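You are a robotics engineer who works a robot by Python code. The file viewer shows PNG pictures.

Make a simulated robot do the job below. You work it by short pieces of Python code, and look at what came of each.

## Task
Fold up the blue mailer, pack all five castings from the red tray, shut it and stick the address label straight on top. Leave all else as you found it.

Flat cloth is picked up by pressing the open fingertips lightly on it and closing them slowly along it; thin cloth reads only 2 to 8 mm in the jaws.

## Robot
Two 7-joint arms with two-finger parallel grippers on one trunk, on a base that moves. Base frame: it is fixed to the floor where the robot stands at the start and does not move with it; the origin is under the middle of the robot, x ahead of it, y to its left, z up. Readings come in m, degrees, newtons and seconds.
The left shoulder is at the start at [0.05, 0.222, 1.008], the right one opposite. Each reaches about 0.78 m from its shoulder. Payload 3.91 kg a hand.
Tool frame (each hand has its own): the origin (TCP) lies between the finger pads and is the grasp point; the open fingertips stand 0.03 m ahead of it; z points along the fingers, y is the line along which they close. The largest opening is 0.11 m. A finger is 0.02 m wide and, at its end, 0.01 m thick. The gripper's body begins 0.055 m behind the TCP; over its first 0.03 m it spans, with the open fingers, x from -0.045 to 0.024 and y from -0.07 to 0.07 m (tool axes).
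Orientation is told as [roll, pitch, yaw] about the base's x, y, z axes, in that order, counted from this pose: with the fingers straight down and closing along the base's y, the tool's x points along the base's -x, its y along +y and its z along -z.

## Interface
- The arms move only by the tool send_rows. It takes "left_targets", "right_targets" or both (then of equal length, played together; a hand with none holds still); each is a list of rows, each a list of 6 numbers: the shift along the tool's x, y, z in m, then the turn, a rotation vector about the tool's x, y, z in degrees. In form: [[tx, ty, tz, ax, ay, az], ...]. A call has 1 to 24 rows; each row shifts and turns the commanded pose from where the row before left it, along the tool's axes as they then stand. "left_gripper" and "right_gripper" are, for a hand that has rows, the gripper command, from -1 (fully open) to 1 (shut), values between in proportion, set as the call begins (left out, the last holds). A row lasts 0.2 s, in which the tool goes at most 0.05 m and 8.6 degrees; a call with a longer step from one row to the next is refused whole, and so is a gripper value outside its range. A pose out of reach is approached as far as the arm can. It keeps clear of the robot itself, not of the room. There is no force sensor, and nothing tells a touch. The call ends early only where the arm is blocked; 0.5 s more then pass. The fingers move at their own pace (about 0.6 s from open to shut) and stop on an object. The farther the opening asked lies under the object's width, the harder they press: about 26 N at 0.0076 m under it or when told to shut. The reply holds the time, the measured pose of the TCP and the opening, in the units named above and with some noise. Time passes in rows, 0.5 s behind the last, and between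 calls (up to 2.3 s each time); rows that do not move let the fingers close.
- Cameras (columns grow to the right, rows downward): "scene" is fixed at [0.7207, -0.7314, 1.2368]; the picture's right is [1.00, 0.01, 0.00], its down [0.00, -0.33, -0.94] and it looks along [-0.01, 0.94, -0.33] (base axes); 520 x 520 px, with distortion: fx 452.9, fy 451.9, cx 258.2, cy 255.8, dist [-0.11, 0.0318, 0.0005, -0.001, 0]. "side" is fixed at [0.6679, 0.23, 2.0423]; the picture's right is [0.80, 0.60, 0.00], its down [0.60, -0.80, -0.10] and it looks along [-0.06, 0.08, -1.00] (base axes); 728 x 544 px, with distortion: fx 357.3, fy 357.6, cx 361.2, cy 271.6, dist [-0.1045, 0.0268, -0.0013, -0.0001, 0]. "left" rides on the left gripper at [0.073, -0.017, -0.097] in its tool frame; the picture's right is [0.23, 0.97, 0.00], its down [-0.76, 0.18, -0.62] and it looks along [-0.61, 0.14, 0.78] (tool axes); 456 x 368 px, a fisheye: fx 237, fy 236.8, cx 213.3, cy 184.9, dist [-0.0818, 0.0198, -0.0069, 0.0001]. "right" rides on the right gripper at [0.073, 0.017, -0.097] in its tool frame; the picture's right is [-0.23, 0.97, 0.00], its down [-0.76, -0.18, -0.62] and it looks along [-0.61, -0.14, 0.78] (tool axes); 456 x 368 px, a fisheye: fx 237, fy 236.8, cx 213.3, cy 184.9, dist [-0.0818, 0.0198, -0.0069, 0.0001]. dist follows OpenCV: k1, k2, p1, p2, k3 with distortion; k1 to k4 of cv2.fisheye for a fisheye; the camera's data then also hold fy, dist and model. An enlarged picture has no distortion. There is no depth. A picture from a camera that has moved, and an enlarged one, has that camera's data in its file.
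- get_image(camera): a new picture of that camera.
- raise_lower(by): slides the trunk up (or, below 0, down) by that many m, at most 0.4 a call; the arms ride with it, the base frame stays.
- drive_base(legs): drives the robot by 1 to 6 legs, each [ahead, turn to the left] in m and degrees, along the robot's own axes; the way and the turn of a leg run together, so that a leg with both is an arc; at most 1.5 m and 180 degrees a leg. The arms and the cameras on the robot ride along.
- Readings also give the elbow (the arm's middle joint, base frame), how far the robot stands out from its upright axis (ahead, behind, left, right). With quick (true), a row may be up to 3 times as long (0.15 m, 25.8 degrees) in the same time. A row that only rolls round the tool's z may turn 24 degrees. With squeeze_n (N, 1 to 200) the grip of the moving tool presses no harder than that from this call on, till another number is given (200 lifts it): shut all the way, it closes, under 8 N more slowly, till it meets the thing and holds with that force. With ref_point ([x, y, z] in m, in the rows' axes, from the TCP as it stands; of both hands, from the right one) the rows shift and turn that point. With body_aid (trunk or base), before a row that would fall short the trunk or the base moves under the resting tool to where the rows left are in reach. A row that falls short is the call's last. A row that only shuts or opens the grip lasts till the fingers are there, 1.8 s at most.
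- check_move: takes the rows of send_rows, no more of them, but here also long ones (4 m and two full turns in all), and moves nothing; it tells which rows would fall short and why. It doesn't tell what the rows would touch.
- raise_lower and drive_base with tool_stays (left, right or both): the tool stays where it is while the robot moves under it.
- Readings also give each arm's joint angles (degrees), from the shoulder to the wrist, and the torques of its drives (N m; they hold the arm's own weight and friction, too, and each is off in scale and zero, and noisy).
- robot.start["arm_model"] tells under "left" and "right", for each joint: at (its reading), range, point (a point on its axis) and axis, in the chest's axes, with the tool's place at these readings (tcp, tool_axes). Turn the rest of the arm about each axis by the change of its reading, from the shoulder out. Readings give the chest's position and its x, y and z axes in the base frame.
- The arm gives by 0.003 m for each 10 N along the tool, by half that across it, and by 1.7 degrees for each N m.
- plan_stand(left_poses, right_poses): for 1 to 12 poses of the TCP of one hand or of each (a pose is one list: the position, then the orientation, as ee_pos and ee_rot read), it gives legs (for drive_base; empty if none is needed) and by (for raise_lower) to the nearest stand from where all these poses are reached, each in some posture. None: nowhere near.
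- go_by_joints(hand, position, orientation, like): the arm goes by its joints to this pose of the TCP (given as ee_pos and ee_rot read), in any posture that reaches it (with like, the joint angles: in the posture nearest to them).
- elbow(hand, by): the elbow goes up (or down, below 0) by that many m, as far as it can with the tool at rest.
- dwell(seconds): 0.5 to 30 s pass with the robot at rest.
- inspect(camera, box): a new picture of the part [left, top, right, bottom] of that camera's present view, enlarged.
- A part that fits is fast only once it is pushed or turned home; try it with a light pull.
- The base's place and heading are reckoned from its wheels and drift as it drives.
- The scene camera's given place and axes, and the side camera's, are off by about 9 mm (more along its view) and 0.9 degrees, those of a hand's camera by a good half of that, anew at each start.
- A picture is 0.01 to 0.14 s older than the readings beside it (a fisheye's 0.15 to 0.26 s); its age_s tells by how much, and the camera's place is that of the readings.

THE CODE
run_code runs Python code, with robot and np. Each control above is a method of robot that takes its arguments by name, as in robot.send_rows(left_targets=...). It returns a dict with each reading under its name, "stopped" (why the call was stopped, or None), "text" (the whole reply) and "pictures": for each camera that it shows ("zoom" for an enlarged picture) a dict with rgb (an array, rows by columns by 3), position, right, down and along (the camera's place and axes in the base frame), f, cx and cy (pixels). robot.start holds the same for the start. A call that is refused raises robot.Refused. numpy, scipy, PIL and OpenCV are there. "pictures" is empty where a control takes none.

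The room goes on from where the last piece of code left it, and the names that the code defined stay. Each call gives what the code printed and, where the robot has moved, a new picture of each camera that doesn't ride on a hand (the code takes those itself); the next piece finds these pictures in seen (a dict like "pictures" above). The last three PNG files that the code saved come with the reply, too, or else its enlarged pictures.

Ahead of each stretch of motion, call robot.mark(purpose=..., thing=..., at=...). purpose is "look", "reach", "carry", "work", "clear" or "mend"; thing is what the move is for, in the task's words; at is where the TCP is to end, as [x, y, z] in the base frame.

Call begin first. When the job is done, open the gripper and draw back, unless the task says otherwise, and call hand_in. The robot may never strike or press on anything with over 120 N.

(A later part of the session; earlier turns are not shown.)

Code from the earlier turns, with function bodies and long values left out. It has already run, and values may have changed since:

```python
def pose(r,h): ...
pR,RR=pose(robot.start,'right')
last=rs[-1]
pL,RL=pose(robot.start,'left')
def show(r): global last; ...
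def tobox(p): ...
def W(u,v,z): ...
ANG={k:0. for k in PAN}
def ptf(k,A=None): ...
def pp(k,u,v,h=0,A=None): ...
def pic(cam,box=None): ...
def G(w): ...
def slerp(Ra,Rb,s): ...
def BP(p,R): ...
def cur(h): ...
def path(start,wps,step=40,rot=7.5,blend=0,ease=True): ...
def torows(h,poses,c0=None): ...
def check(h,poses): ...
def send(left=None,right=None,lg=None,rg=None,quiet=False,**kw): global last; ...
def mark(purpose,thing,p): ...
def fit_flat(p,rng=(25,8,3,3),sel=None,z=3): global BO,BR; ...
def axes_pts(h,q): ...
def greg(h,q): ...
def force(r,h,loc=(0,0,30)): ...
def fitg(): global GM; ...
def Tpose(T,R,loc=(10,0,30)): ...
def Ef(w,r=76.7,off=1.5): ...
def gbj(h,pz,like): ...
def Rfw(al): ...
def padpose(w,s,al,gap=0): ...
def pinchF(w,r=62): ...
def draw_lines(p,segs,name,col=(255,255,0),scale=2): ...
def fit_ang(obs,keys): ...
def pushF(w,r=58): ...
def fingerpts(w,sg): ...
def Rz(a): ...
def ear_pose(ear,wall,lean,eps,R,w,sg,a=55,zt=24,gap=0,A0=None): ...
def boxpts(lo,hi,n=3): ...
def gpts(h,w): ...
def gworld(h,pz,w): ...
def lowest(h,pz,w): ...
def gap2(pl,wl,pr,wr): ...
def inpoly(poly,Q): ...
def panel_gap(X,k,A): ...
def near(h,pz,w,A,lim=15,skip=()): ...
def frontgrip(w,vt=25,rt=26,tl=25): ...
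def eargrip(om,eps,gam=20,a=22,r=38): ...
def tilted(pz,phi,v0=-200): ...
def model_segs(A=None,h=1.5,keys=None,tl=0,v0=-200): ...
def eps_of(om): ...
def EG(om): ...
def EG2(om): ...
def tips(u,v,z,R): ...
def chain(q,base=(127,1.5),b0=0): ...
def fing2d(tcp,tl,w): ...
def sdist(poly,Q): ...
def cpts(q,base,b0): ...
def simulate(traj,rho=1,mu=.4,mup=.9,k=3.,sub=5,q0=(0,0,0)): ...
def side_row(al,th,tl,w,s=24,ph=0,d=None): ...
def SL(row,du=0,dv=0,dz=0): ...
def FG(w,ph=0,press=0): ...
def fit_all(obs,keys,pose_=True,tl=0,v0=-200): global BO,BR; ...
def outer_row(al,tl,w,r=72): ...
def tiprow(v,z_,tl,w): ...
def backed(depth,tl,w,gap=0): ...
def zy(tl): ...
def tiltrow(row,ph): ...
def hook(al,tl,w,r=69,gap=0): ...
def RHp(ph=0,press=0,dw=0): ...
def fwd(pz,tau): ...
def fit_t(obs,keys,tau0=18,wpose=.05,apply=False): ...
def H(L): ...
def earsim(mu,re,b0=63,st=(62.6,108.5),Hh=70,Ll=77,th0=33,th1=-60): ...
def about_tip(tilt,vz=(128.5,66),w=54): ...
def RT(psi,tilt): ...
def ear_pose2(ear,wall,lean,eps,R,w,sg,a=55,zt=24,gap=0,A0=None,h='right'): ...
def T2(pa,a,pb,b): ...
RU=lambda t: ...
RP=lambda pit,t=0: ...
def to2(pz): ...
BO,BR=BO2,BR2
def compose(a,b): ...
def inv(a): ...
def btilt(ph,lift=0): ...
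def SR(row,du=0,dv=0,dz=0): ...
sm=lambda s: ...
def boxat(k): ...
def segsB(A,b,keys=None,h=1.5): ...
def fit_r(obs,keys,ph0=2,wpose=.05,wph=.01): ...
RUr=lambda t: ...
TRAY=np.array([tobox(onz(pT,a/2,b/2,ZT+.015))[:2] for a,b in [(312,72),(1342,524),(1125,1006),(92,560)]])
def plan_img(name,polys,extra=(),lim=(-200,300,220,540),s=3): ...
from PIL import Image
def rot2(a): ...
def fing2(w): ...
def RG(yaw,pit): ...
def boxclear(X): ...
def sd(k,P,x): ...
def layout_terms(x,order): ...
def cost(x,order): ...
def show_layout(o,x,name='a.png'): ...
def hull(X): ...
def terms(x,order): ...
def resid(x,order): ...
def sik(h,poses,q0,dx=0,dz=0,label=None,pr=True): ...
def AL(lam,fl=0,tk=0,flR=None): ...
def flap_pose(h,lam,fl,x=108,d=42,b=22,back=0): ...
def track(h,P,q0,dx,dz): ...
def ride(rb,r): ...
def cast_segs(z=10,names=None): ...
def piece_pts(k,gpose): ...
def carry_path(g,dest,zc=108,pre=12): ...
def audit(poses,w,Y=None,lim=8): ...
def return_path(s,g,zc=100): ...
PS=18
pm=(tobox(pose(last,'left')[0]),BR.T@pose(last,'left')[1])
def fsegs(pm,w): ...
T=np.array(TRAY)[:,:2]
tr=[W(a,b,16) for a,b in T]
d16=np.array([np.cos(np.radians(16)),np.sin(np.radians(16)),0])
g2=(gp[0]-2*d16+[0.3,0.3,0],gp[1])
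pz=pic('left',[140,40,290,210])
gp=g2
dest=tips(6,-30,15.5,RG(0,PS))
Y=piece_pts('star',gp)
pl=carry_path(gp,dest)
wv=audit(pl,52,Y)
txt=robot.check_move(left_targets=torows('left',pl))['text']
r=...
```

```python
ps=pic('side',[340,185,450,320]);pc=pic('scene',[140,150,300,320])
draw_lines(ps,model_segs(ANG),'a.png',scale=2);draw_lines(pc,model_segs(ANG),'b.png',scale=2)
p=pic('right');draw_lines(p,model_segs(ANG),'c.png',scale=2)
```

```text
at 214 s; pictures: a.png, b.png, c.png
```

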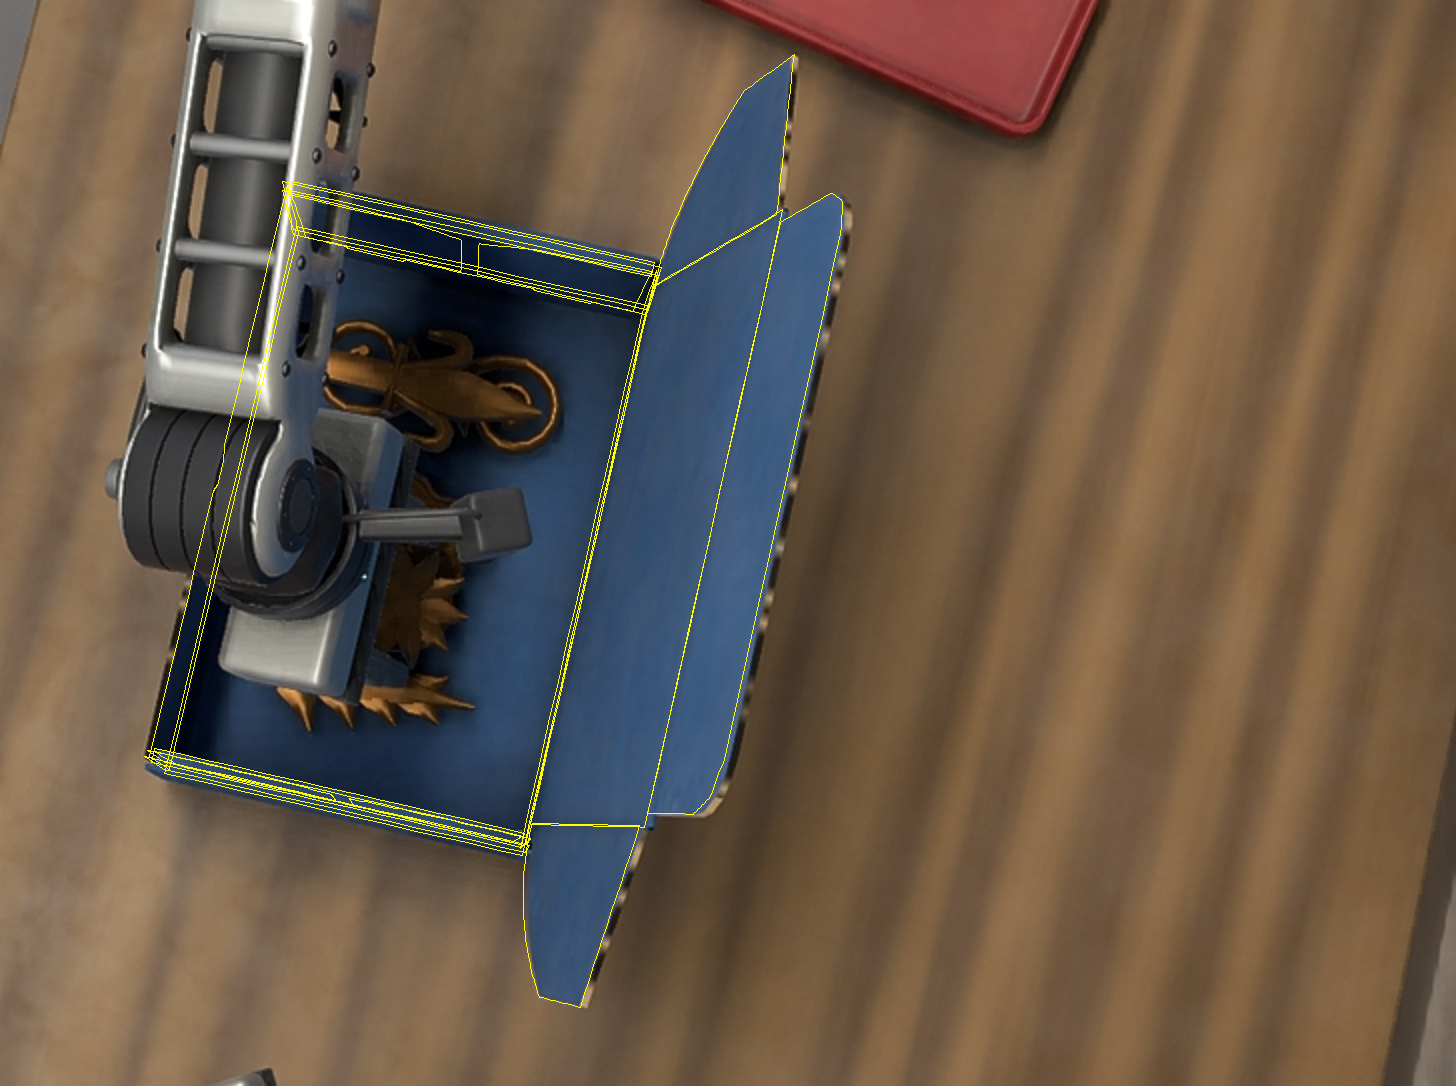

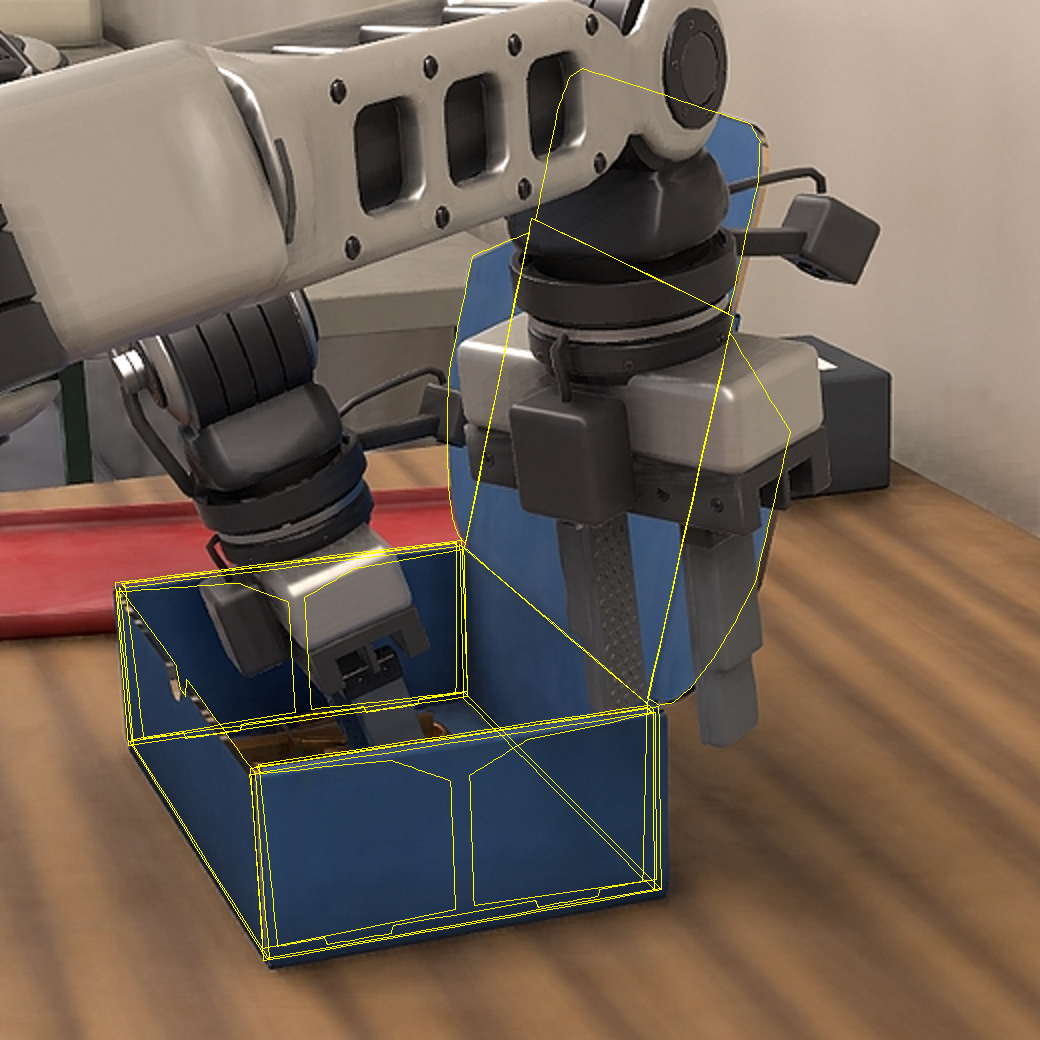

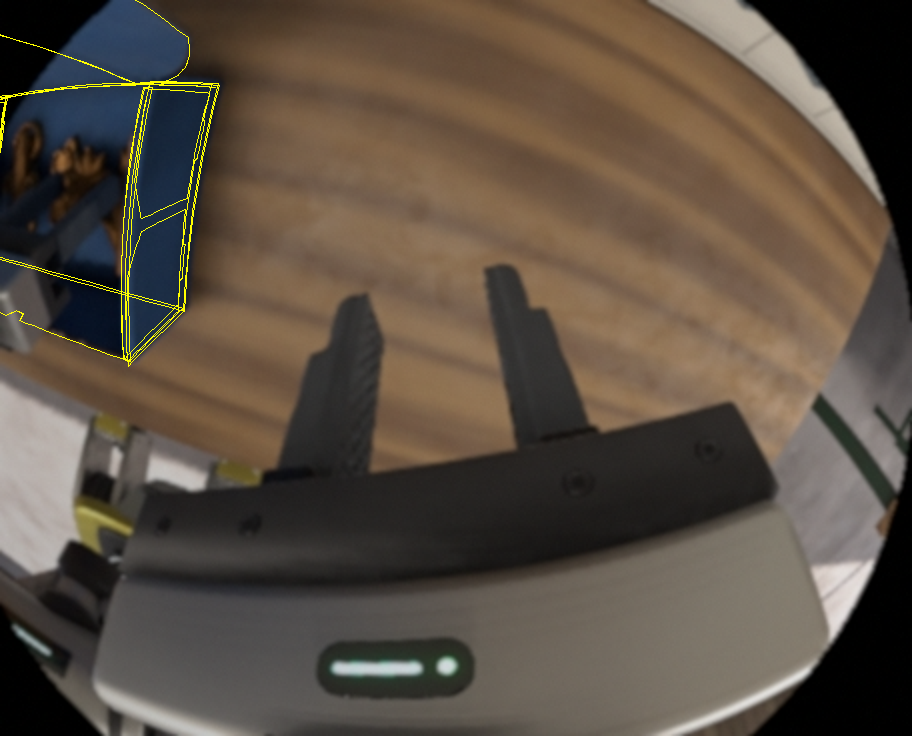

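```python
LAM0=104.2
def lid_states(lend,fl=96):
    S=[(LAM0-0.0,0),(LAM0-0.3,4)]+[(LAM0-0.3-a,f) for a,f in((0.3,11),(0.7,18.5),(1.1,26),(1.5,33.5),(2,41),(2.6,48.5),(3.3,56),(4.2,63.5),(5.5,71),(7.5,78),(10.5,85),(15,91),(21,95))]
    l=S[-1][0];n=int(np.ceil((l-lend-3)/6.5));S+=[(l-(l-lend-3)*(i+1)/n,fl) for i in range(n)]+[(lend,fl)]
    return S
for b in(12,18):
  for dz in(70,100,130):
    for lend in(48,44):
        S=lid_states(lend)
        P=[flap_pose('left',LAM0,0,b=b,x=112,d=85)]+[flap_pose('left',l,f,b=b,x=112) for l,f in S]+[flap_pose('left',lend,96,b=b,x=x) for x in(125,140)]
        E,Q=track('left',P,[105,25,-95,50,-70,100,-60],0,dz)
        print(b,dz,lend,np.round(E[[0,1,-5,-4,-3,-2,-1]]).astype(int),np.round(E.max()),np.round(Q[1]).astype(int),np.round(Q[-3]).astype(int))
for b in(18,28):
  for dz in(0,60,100):
        S=lid_states(38)
        P=[flap_pose('left',LAM0,0,b=b,x=112,d=85)]+[flap_pose('left',l,f,b=b,x=112) for l,f in S[:14]]
        E,Q=track('left',P,[105,25,-95,50,-70,100,-60],0,dz)
        P=[flap_pose('left',l,f,b=b,x=112) for l,f in S[13:]]+[flap_pose('left',38,96,b=b,x=x) for x in(125,140)]
        E2,Q2=track('left',P,Q[-1],-110,dz)
        print('B',b,dz,np.round(E[:2]),np.round(Q[1]).astype(int),np.round(E2).astype(int),np.round(Q2[-1]).astype(int))
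```

```text
12 70 48 [ 0  0  0  0  1  8 15] 15.0 [101  16 -94  37 -66 107 -65] [ 110   33 -118  142 -143   89  123]
12 70 44 [ 0  0  0  3  6 14 23] 23.0 [101  16 -94  37 -66 107 -65] [ 103   32 -116  142 -151   96  123]
12 100 48 [ 0  0  0  0  0  4 13] 13.0 [ 98  18 -95  40 -67 103 -64] [ 104   32 -121  141 -150   90  125]
12 100 44 [ 0  0  0  0  0  8 17] 17.0 [ 98  18 -95  40 -67 103 -64] [ 102   30 -124  142 -158   95  129]
12 130 48 [0 0 0 0 0 0 6] 6.0 [ 96  19 -95  42 -67 100 -64] [  98   32 -123  139 -157   91  126]
12 130 44 [0 0 0 0 0 0 8] 8.0 [ 96  19 -95  42 -67 100 -64] [ 100   26 -130  139 -162   94  134]
18 70 48 [ 0  0  0  2  6 13 21] 21.0 [100  20 -92  39 -63 105 -64] [ 103   31 -116  142 -152   98  123]
18 70 44 [ 0  0  0  7  8 16 25] 25.0 [100  20 -92  39 -63 105 -64] [  96   31 -116  142 -162  104  123]
18 100 48 [ 0  0  0  0  0  7 16] 16.0 [ 97  21 -92  42 -64 101 -64] [ 101   30 -123  142 -159   97  128]
18 100 44 [ 0  0  0  0  0  7 17] 17.0 [ 97  21 -92  42 -64 101 -64] [ 105   23 -133  141 -162   99  139]
18 130 48 [0 0 0 0 0 0 7] 7.0 [ 94  22 -93  43 -64  98 -65] [ 101   25 -131  139 -162   95  135]
18 130 44 [0 0 0 0 0 0 6] 6.0 [ 94  22 -93  43 -64  98 -65] [ 107   13 -142  138 -162   97  151]
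B 18 0 [0. 0.] [ 111   11 -114   24  -42  110  -71] [0 0 0 0 0 0 0 0 0 0 0 0] [ 137   15 -142  133 -148   72  145]
B 18 60 [0. 0.] [101  19 -91  37 -63 106 -64] [0 0 0 0 0 0 0 0 0 0 0 0] [ 118   21 -138  130 -160   83  139]
B 18 100 [0. 0.] [ 97  21 -92  42 -64 101 -64] [0 0 0 0 0 0 0 0 0 5 3 1] [ 116   13 -145  127 -162   83  150]
B 28 0 [0. 0.] [105  19 -90  30 -55 109 -65] [0 0 0 0 0 0 0 0 0 0 0 0] [ 127   16 -140  133 -159   89  145]
B 28 60 [0. 0.] [ 98  24 -87  41 -58 102 -64] [ 0  0  0  0  0  0  0  0  4 10  8  5] [ 118    9 -145  129 -162   93  152]
B 28 100 [0. 0.] [ 94  26 -88  44 -59  98 -65] [ 0  0  0  0  0  0  0  0 12 18 16 14] [ 110    7 -145  124 -162   96  153]
at 214 s; pictures: none, as the robot has not moved
```

```python
s=cur('left')
mark('clear','star casting',s[0]+[0,0,110])
r=send(left=[s],lg=G(62),quiet=True);rb=r
r=robot.raise_lower(by=0.11);ride(rb,r);show(r)
Image.fromarray(pic('left')['rgb']).resize((912,736)).save('a.png')
BF=16;XF=112
def audit2(h,poses,w,A=None,lim=10,skip=('base',)):
    worst={}
    for i,a in enumerate(poses):
        Ai=A[i] if isinstance(A,list) else (A or ANG)
        for k,v in near(h,a,w,Ai,lim,skip=skip).items():
            if v<worst.get(k,(99,))[0]: worst[k]=(v,i)
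    print(h,len(poses),'rows; near:',worst);return worst
PL={}
for h,sg in(('left',1),('right',-1)):
    s=cur(h);pre=flap_pose(h,LAM0,0,b=BF,x=130,d=94);g=flap_pose(h,LAM0,0,b=BF,x=XF)
    wps=([(np.array([25,130,215.]),slerp(s[1],pre[1],.5))] if sg>0 else [])+[(pre[0]+[-30,sg*5,3],slerp(s[1],pre[1],.93)),(pre[0],pre[1],25)]
    PL[h]=path(s,wps,step=40,rot=7.8,blend=0.7);print(np.round(pre[0]),np.round(g[0]))
    audit2(h,PL[h],32);check(h,PL[h]+[g])
```

```text
l err mm [-2.6  0.1 -0.7] deg [ 0.2  0.3 -0.1] box [ -4.  -30.7 153.9] w 0.0617 q [98.8, 9.8, -100.2, 97.2, -100.3, 79.7, 88.7] tq [11.7, 1.37, 8.46, -1.87, -0.18, -0.01, 0.0] elb [-102.  249.  380.]
r err mm [-1.4  1.2  0.1] deg [ 0.1 -0.1 -0.1] box [  21.1 -288.3  278.9] w 0.0361 q [128.5, 55.0, -117.9, 96.8, -69.7, 84.3, 7.3] tq [10.76, -4.68, 5.98, -2.42, 0.03, -0.13, -0.02] elb [-241. -463.  449.]
clock: 216.6 | robot x, y, heading: [0.1278, 0.1815, 24.7] | chest position: [0.1332, 0.1807, 1.1194] | stopped: None
[121. 219. 233.] [117. 167. 216.]
left 14 rows; near: {}
check left every row is in reach
[ 121. -219.  233.] [ 117. -167.  216.]
right 10 rows; near: {}
check right every row is in reach
at 217 s; pictures: scene, side, a.png
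```

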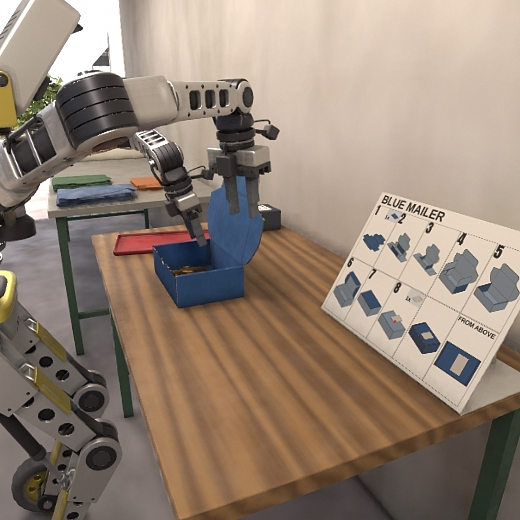

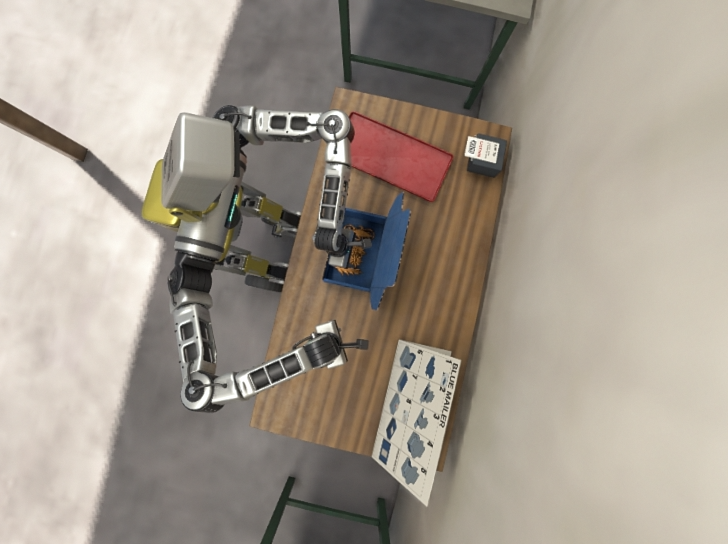

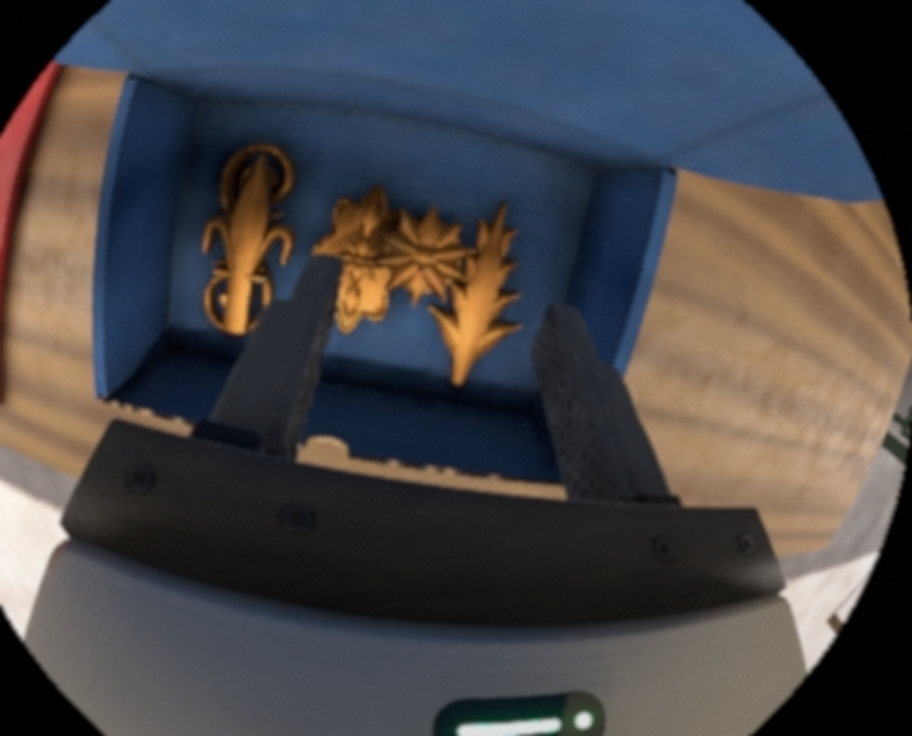

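```python
GF={}
for h,sg in(('left',1),('right',-1)):
    s=cur(h);pre=flap_pose(h,LAM0,0,b=BF,x=130,d=94);g=flap_pose(h,LAM0,0,b=BF,x=XF);GF[h]=g
    wps=([(np.array([25,130,215.]),slerp(s[1],pre[1],.5))] if sg>0 else [])+[(pre[0]+[-30,sg*5,3],slerp(s[1],pre[1],.93)),(pre[0],pre[1],25),(g[0],g[1],22)]
    PL[h]=path(s,wps,step=40 if sg>0 else 20,rot=7.8 if sg>0 else 5.5,blend=0.7)
    audit2(h,PL[h],34)
    S=lid_states(52);full=PL[h][3::4]+[g]+[flap_pose(h,l,f,b=BF,x=XF) for l,f in S[2::2]]+[flap_pose(h,52,96,b=BF,x=x) for x in(XF,126,142)]
    check(h,full)
mark('reach','side flaps of the lid',GF['left'][0])
r=send(left=PL['left'],right=PL['right'],lg=G(34),rg=G(34))
for h,n in(('left','a.png'),('right','b.png')): draw_lines(pic(h),model_segs(ANG,h=0,keys=['lid','flL','flR','tuck']),n)
```

```text
left 16 rows; near: {}
check left left hand would fall short: row 18 (row 18: joint 4 at its end (1 is at the shoulder); short by 0.006 m and 0.0 degrees; the last pose is in reach with the trunk moved by 0.05 m; with body_aid the robot looks for a place from which the rows are in reach)
right 16 rows; near: {}
check right right hand would fall short: row 12, 13, 14, 15, 16, 17, 18 (row 12: the arm would meet the other arm; short by 0.015 m and 8.0 degrees; another posture of the arm reaches the last pose; with body_aid the robot looks for a place from which the rows are in reach)
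l err mm [-1.6 -1.2  1.5] deg [0.3 0.4 0.1] box [115.2 165.6 217.2] w 0.0337 q [94.3, 21.0, -86.4, 43.3, -70.5, 102.9, -62.2] tq [14.24, 1.43, 5.7, -0.27, 0.35, -0.02, 0.02] elb [-116.  308.  364.]
r err mm [-0.8  3.5 -1.4] deg [-0.  -0.  -0.4] box [ 115.9 -163.2  214.3] w 0.0338 q [100.7, 20.5, -104.3, 44.5, -55.2, 96.1, -63.7] tq [16.17, -0.11, 4.21, -1.22, 0.41, 0.0, 0.0] elb [-112. -312.  389.]
clock: 220.4 | left joints allow a turn about the tool's z of: [110.0, -240.0] | right joints allow a turn about the tool's z of: [240.0, -110.0] | robot x, y, heading: [0.1278, 0.1815, 24.7] | chest position: [0.133, 0.1807, 1.1193] | stopped: None
at 220 s; pictures: scene, side, a.png, b.png
```

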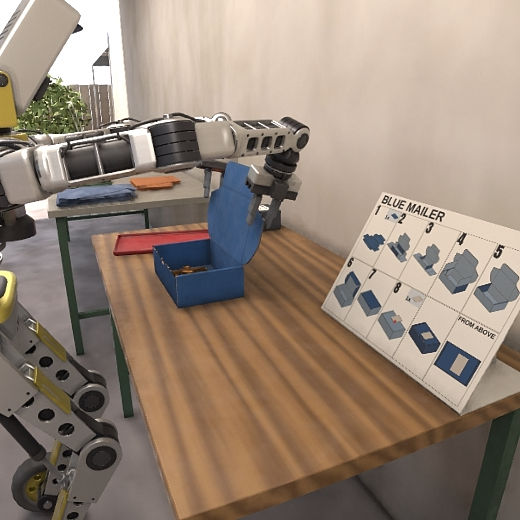

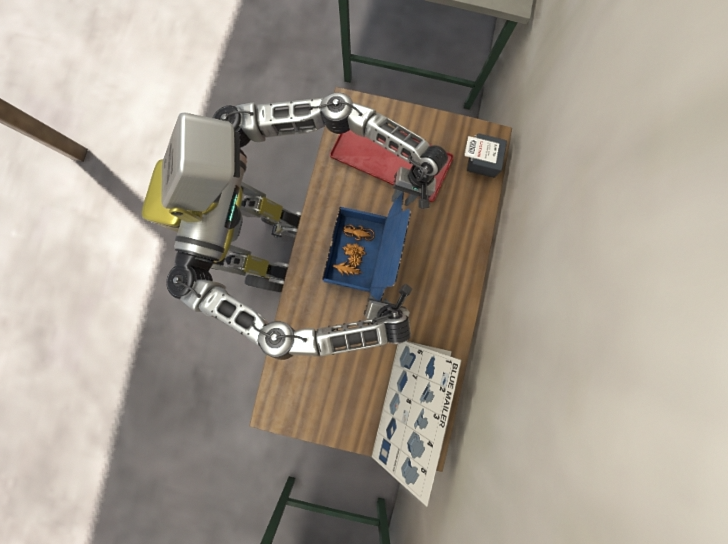

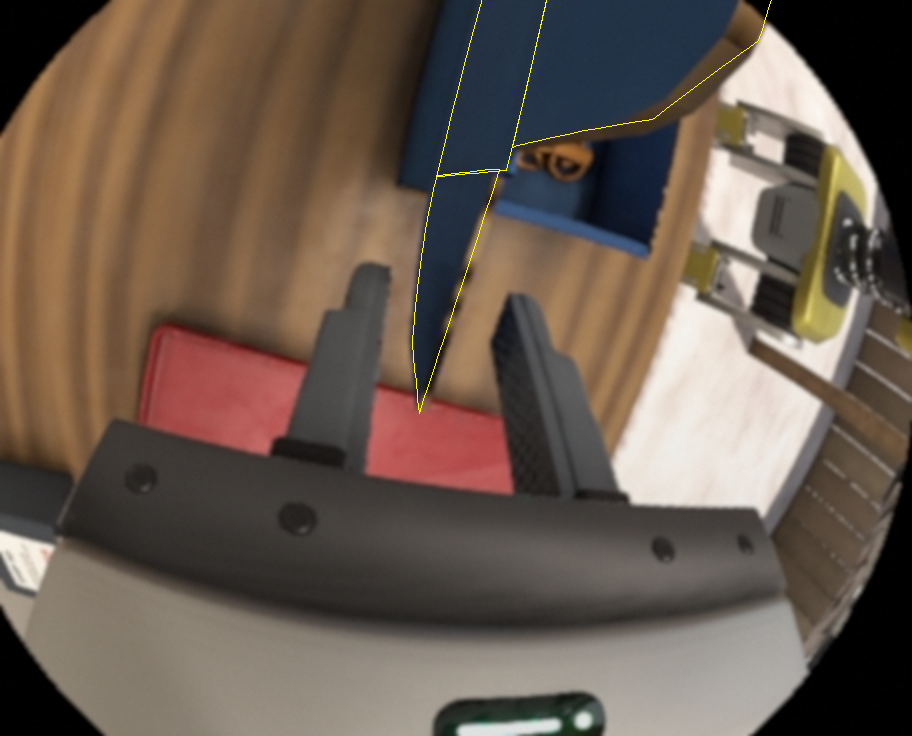

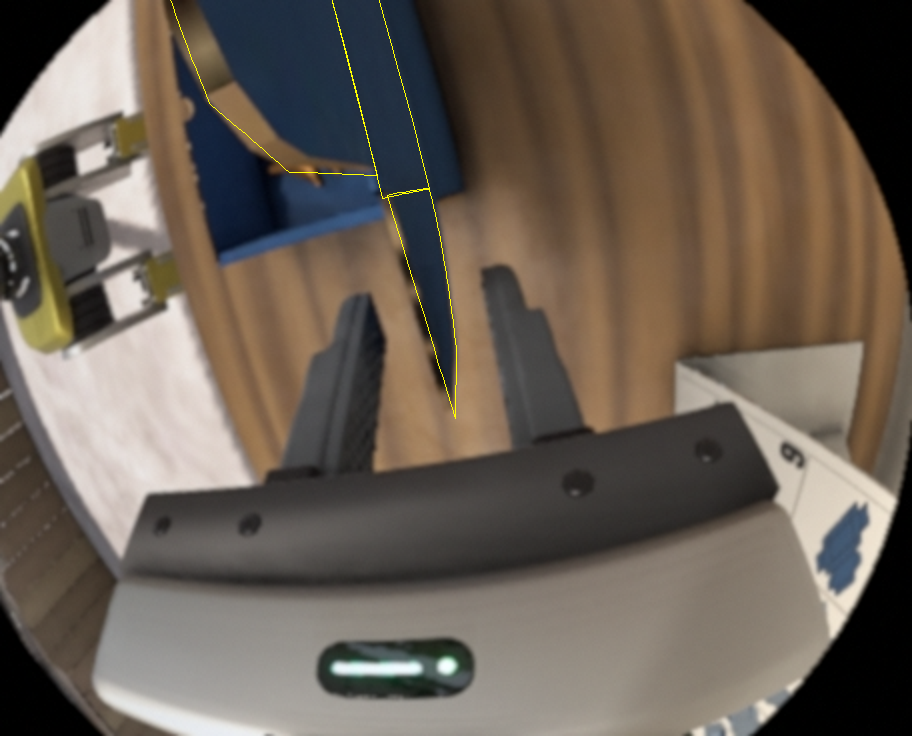

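```python
def meas(h,r=None):
    p,R=pose(r or last,h);return tobox(p),BR.T@R
def check2(L,Rr):
    if len(L)>24:
        ix=[int(round(i)) for i in np.linspace(1,len(L)-1,24)];L=[L[i] for i in ix];Rr=[Rr[i] for i in ix]
    t=robot.check_move(left_targets=torows('left',L),right_targets=torows('right',Rr))['text'];print(t[:700]);return t
OFF={'left':np.array([-1.8,-0.3,0.3]),'right':np.array([-1.0,1.5,-0.2])}
mark('reach','side flaps of the lid',GF['left'][0])
r=send(left=[GF['left']],right=[GF['right']],lg=1,rg=1)
REL={}
for h,k in(('left','flL'),('right','flR')):
    R,t=ptf(k,AL(LAM0,0));p,Rm=meas(h);q=R.T@(p-t);print(h,'tcp in flap',np.round(q-[159,0,0],1));q[2]=0
    REL[h]=(q,R.T@GF[h][1])
def hold_pose(h,l,f,dxl=0):
    R,t=ptf('flL' if h=='left' else 'flR',AL(l,f));return R@(REL[h][0]+[dxl,0,0])+t-OFF[h],R@REL[h][1]
S=lid_states(52);print(np.round(S,1).tolist())
P={h:[hold_pose(h,l,f) for l,f in S] for h in REL}
t=check2(P['left']+[hold_pose('left',52,96,d) for d in(12,24)],P['right']+[hold_pose('right',52,96,d) for d in(12,24)])
for h in P: audit2(h,P[h],3,[AL(l,f) for l,f in S],lim=8,skip=('base','flL','flR'))
```

```text
l err mm [-1.9 -1.4  0.5] deg [ 0.3 -0.3  0.2] box [114.9 165.4 216.2] w 0.0017 q [94.3, 21.4, -86.3, 44.0, -70.6, 102.3, -62.0] tq [14.0, 0.9, 5.76, -0.68, 0.52, 0.6, 0.05] elb [-113.  309.  361.]
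r err mm [-0.7  2.7 -1.9] deg [-0.  -0.3 -0.3] box [ 116.1 -164.1  213.8] w 0.0024 q [100.9, 21.1, -104.3, 45.7, -55.3, 95.5, -63.1] tq [15.28, -0.21, 4.17, -0.95, 0.58, 0.51, -0.03] elb [-113. -315.  389.]
clock: 221.6 | left joints allow a turn about the tool's z of: [110.0, -240.0] | right joints allow a turn about the tool's z of: [240.0, -110.0] | robot x, y, heading: [0.1278, 0.1815, 24.7] | chest position: [0.1333, 0.1807, 1.1193] | stopped: None
left tcp in flap [140.8 165.4   1.9]
right tcp in flap [ 138.8 -164.1    0.2]
[[104.2, 0.0], [103.9, 4.0], [103.6, 11.0], [103.2, 18.5], [102.8, 26.0], [102.4, 33.5], [101.9, 41.0], [101.3, 48.5], [100.6, 56.0], [99.7, 63.5], [98.4, 71.0], [96.4, 78.0], [93.4, 85.0], [88.9, 91.0], [82.9, 95.0], [77.3, 96.0], [71.7, 96.0], [66.2, 96.0], [60.6, 96.0], [55.0, 96.0], [52.0, 96.0]]
every row is in reach
left 21 rows; near: {}
right 21 rows; near: {}
at 222 s; pictures: scene, side
```

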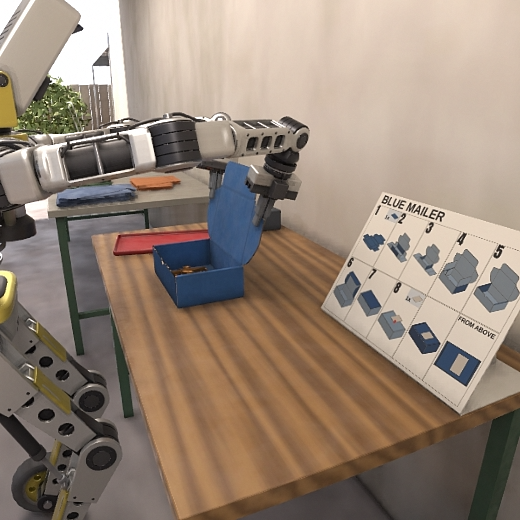

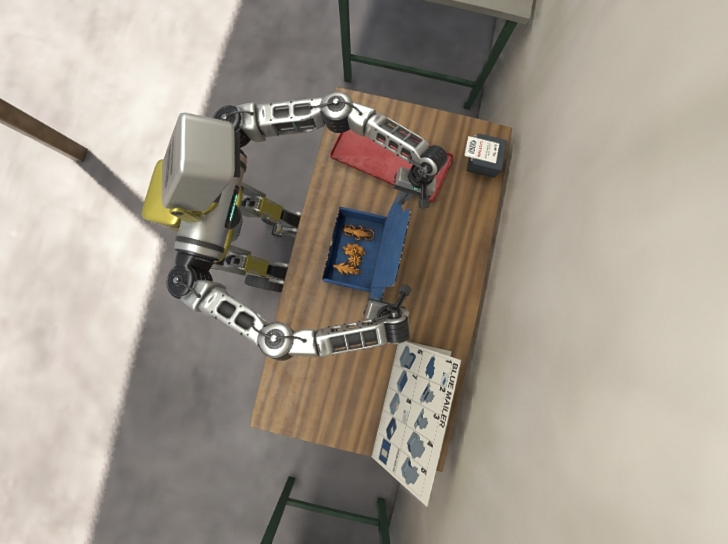

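```python
mark('work','side flaps of the lid',P['left'][14][0])
r=send(left=P['left'][1:15],right=P['right'][1:15]);print(force(r,'left'),force(r,'right'))
A=AL(*S[14]);ks=['lid','flL','flR','tuck','topL','topR','front']
ps=pic('side',[310,185,420,320]);pc=pic('scene',[140,140,300,320])
draw_lines(ps,model_segs(A,h=0,keys=ks),'a.png',scale=2);draw_lines(pc,model_segs(A,h=0,keys=ks),'b.png',scale=2)
im=Image.new('RGB',(912,368));im.paste(Image.fromarray(pic('left')['rgb']),(0,0));im.paste(Image.fromarray(pic('right')['rgb']),(456,0));im.resize((1596,644)).save('c.png')
```

```text
l err mm [-1.4 -0.2  0.4] deg [ 0.1 -0.   0.1] box [ 16.9 112.3 213. ] w 0.002 q [107.8, 36.1, -101.1, 112.3, -99.7, 79.9, 82.2] tq [9.76, 0.55, 7.35, -2.7, -0.41, -0.48, 0.15] elb [-152.  382.  418.]
r err mm [-1.2  0.2  0.4] deg [-0.2 -0.3 -0.3] box [  17.8 -113.7  211.7] w 0.0023 q [129.5, 26.3, -127.1, 112.2, -87.0, 59.0, 85.6] tq [10.89, -1.18, 5.21, -1.41, 0.1, -0.63, -0.04] elb [-174. -345.  502.]
clock: 225.0 | left joints allow a turn about the tool's z of: [250.0, -90.0] | right joints allow a turn about the tool's z of: [90.0, -250.0] | robot x, y, heading: [0.1278, 0.1815, 24.7] | chest position: [0.1331, 0.1804, 1.1191] | stopped: None
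(array([-2.2,  1.5,  3.2]), array([ 0.5 , -0.75, -0.76,  0.87, -0.11,  0.04, -0.15])) (array([ 1.9, -2.9,  1.9]), array([-0.99,  1.07,  1.11, -0.8 ,  0.07,  0.04,  0.04]))
at 225 s; pictures: scene, side, a.png, b.png, c.png
```

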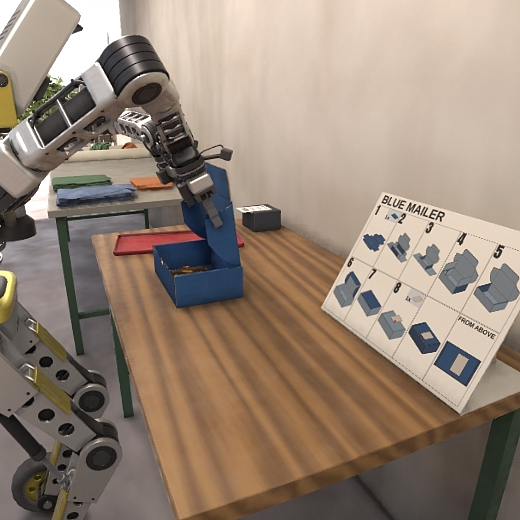

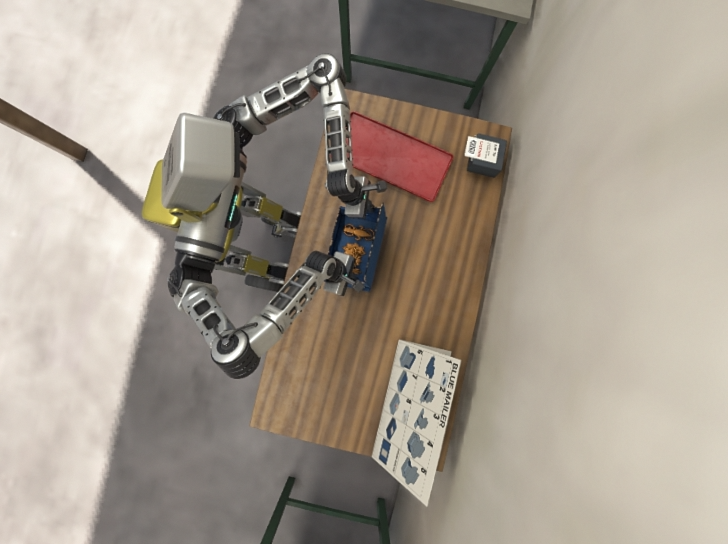

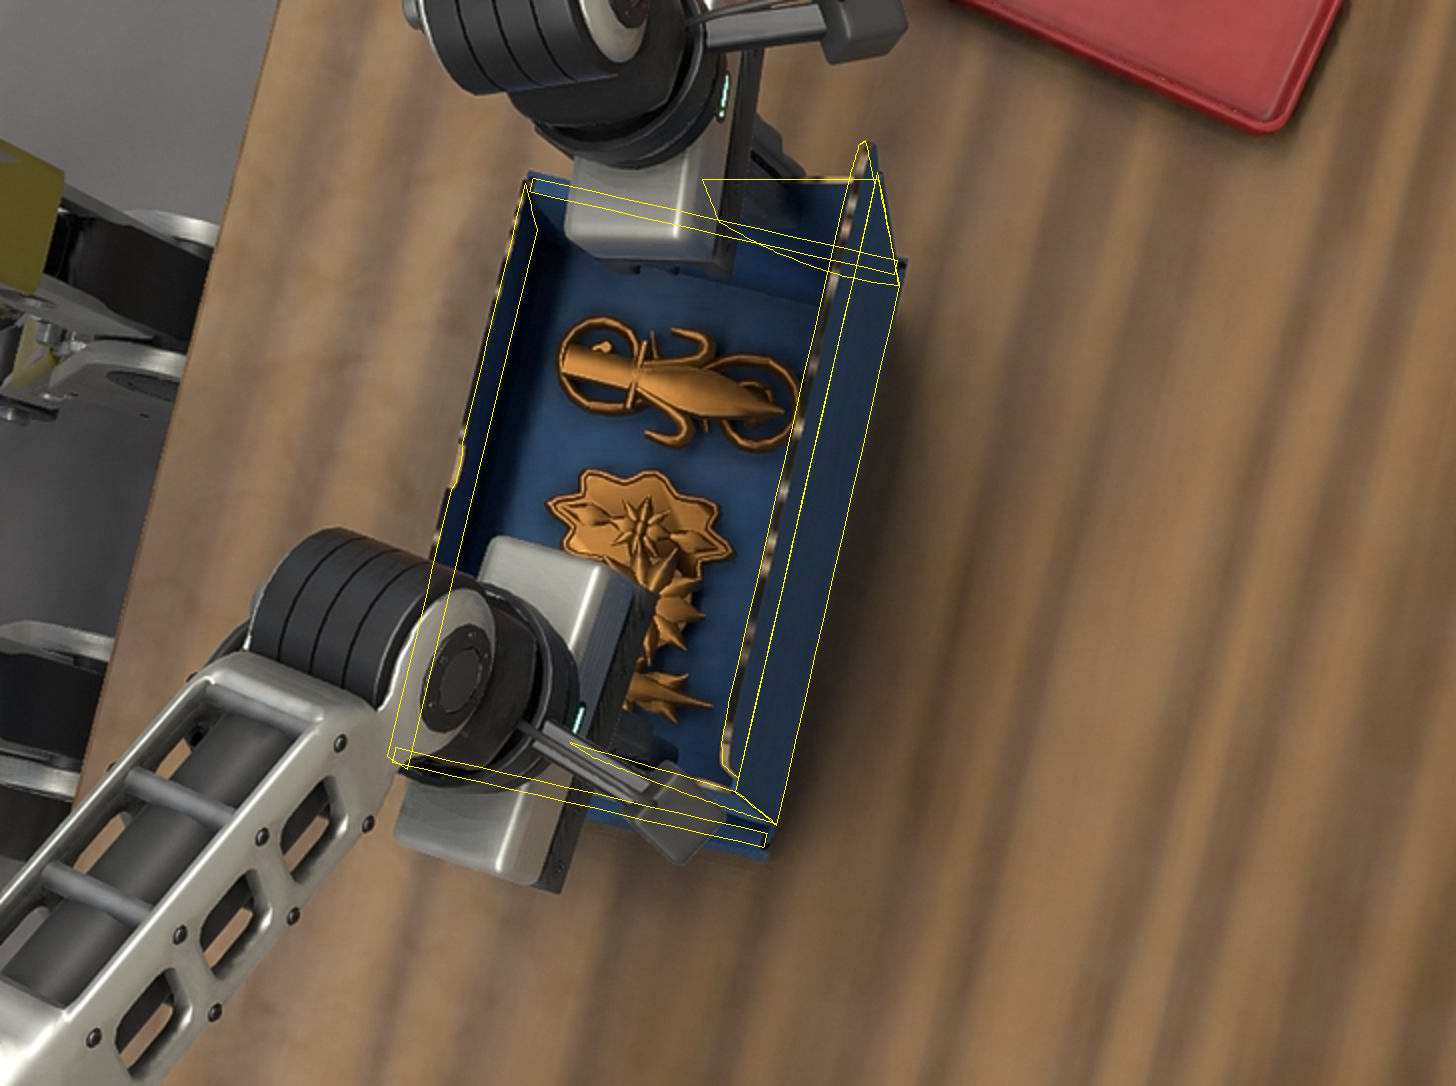

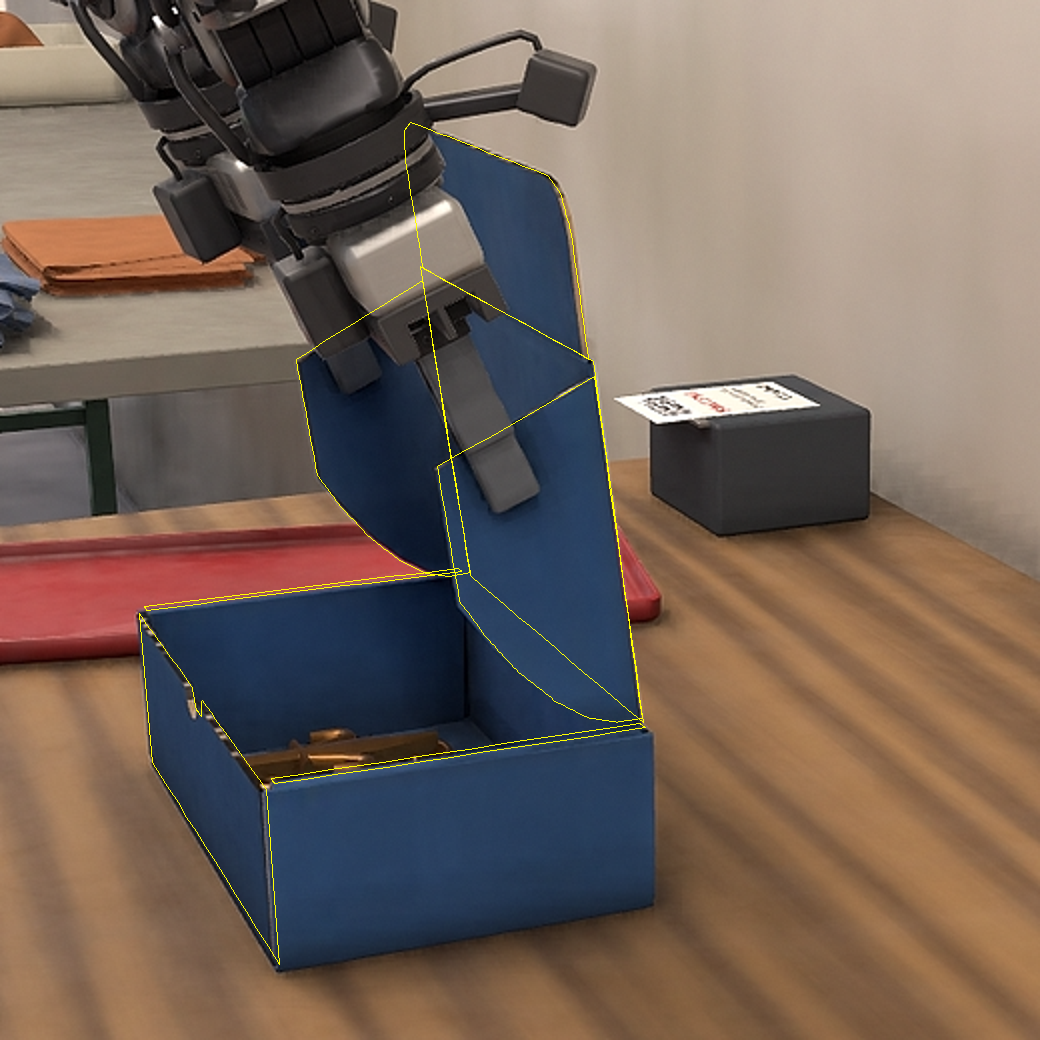

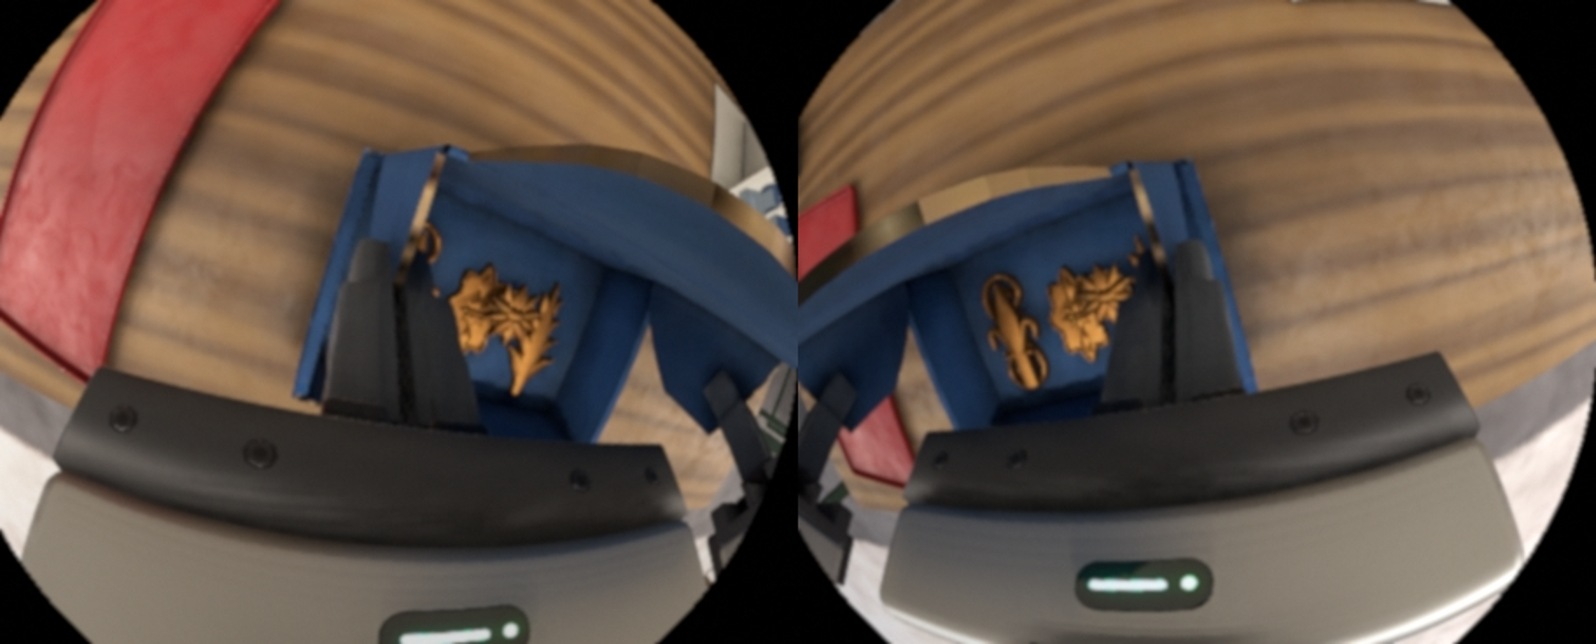

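```python
def lidpt(lam,x,v,h=-1.5,g=0):
    A=AL(lam,90,g)
    return pp('lid',159+x,v,h,A) if x<=158.5 else pp('tuck',159+x,v,h,A)
def out_wps(h,lend):
    sg=1 if h=='left' else -1
    a=hold_pose(h,lend,96,29);Rv=RG(0,8)
    R1=slerp(a[1],Rv,.25);R2=slerp(a[1],Rv,.65)
    ta=a[0]+30*a[1][:,2]
    w=[(a[0],a[1],14),tips(ta[0]+6,sg*140,ta[2]+22,R1)]
    if sg>0: w+=[tips(-40,172,240,R2),tips(-42,135,276,Rv),tips(-42,66,272,Rv)]
    else: w+=[tips(-5,-176,200,R2),tips(26,-140,205,Rv),tips(24,-72,198,Rv)]
    return w
for lend in(52,49,46):
    D_={h:[hold_pose(h,l,96) for l in np.linspace(77,lend,4)]+[hold_pose(h,lend,96,15)]+[w[:2] for w in out_wps(h,lend)] for h in REL}
    print(lend);check2(D_['left'],D_['right'])
    for h in REL: audit2(h,path(hold_pose(h,lend,96),out_wps(h,lend),step=30,blend=.5),16,AL(lend,88.5),lim=12)
```

```text
52
every row is in reach
left 12 rows; near: {'fing-flL': (0, 0), 'body-tuck': (7, 3), 'fing-tuck': (11, 10)}
right 12 rows; near: {'fing-flR': (0, 0), 'fing-lid': (11, 3), 'body-tuck': (5, 3)}
49
left hand would fall short: row 6, 7 (row 6: joint 4 at its end (1 is at the shoulder); short by 0.011 m and 0.0 degrees; another posture of the arm reaches the last pose; with body_aid the robot looks for a place from which the rows are in reach)
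left 12 rows; near: {'fing-flL': (0, 0), 'fing-lid': (11, 3), 'body-tuck': (5, 3)}
right 12 rows; near: {'fing-flR': (0, 0), 'fing-lid': (10, 3), 'fing-tuck': (11, 3), 'body-tuck': (3, 3)}
46
left hand would fall short: row 6, 7, 8 (row 6: joint 4 at its end (1 is at the shoulder); short by 0.013 m and 0.0 degrees; another posture of the arm reaches the last pose; with body_aid the robot looks for a place from which the rows are in reach)
right hand would fall short: row 6, 7 (row 6: joint 4 at its end (1 is at the shoulder); short by 0.006 m and 0.0 degrees; another posture of the arm reaches the last pose; with body_aid the robot looks for a place from which the rows are in reach)
left 13 rows; near: {'fing-flL': (0, 0), 'body-tuck': (6, 3), 'fing-lid': (10, 4), 'fing-tuck': (9, 4)}
right 13 rows; near: {'fing-flR': (0, 0), 'body-tuck': (3, 4), 'fing-lid': (9, 4), 'fing-tuck': (9, 4)}
at 225 s; pictures: scene, side
```

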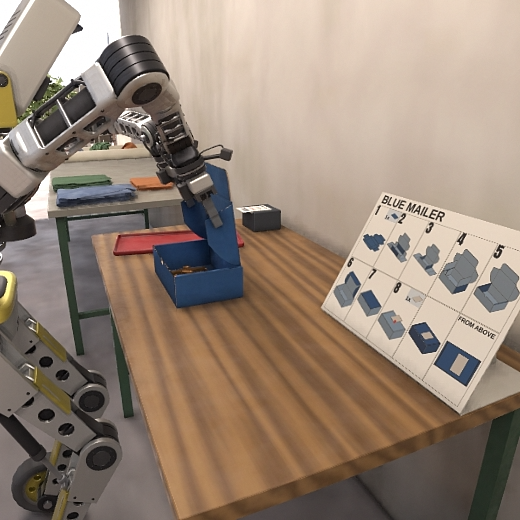

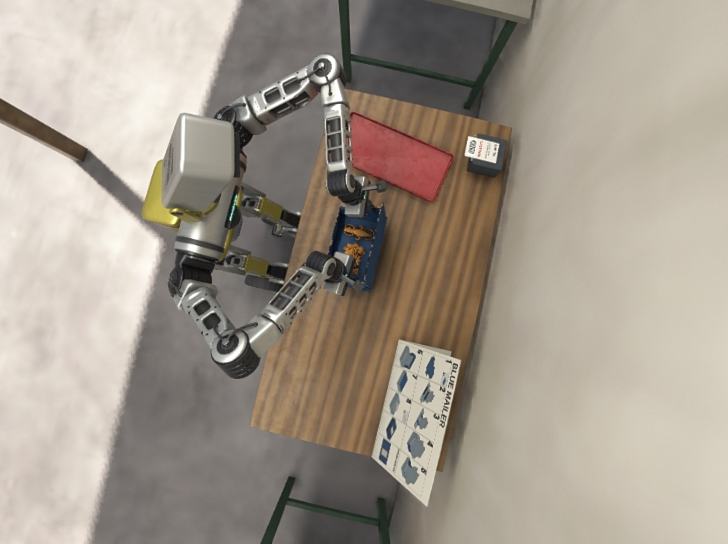

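```python
mark('work','lid of the mailer',P['left'][-1][0])
r=send(left=P['left'][15:],right=P['right'][15:]);print(force(r,'left'),force(r,'right'))
def views(A,ks=('lid','flL','flR','tuck','topL','topR','front'),sb=[300,185,410,320],cb=[130,160,270,320]):
    global ps,pc,pL,pR
    ps=pic('side',sb);pc=pic('scene',cb);pL=pic('left');pR=pic('right')
    sg=model_segs(A,h=0,keys=list(ks)) if A else []
    draw_lines(ps,sg,'a.png',scale=2);draw_lines(pc,sg,'b.png',scale=2)
    im=Image.new('RGB',(912,368));im.paste(Image.fromarray(pL['rgb']),(0,0));im.paste(Image.fromarray(pR['rgb']),(456,0));im.resize((1596,644)).save('c.png')
views(AL(52,96))
```

```text
l err mm [-3.2  0.   2.8] deg [-0.2 -0.7  0.3] box [-44.2 111.7 162.7] w 0.002 q [99.6, 34.0, -117.0, 140.2, -152.5, 92.5, 121.4] tq [8.48, -0.46, 6.64, 1.79, -0.43, -0.52, -0.01] elb [-143.  369.  372.]
r err mm [-1.3  1.5 -0.2] deg [ 0.2 -0.9 -0.4] box [ -40.8 -111.5  159.5] w 0.0023 q [116.3, 21.3, -132.0, 139.1, -145.7, 83.8, 138.9] tq [7.67, -0.88, 3.42, 0.19, -0.33, -0.98, -0.1] elb [-137. -320.  454.]
clock: 226.6 | left joints allow a turn about the tool's z of: [330.0, -80.0] | right joints allow a turn about the tool's z of: [70.0, -330.0] | robot x, y, heading: [0.1278, 0.1815, 24.7] | chest position: [0.133, 0.1806, 1.1192] | stopped: None
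(array([2.7, 3. , 0.6]), array([-0.72, -0.72, -1.02,  0.33, -0.18,  0.11,  0.01])) (array([-1.4, -4. ,  7.2]), array([-1.52,  0.39,  0.77,  0.07, -0.07,  0.12,  0.1 ]))
at 227 s; pictures: scene, side, a.png, b.png, c.png
```

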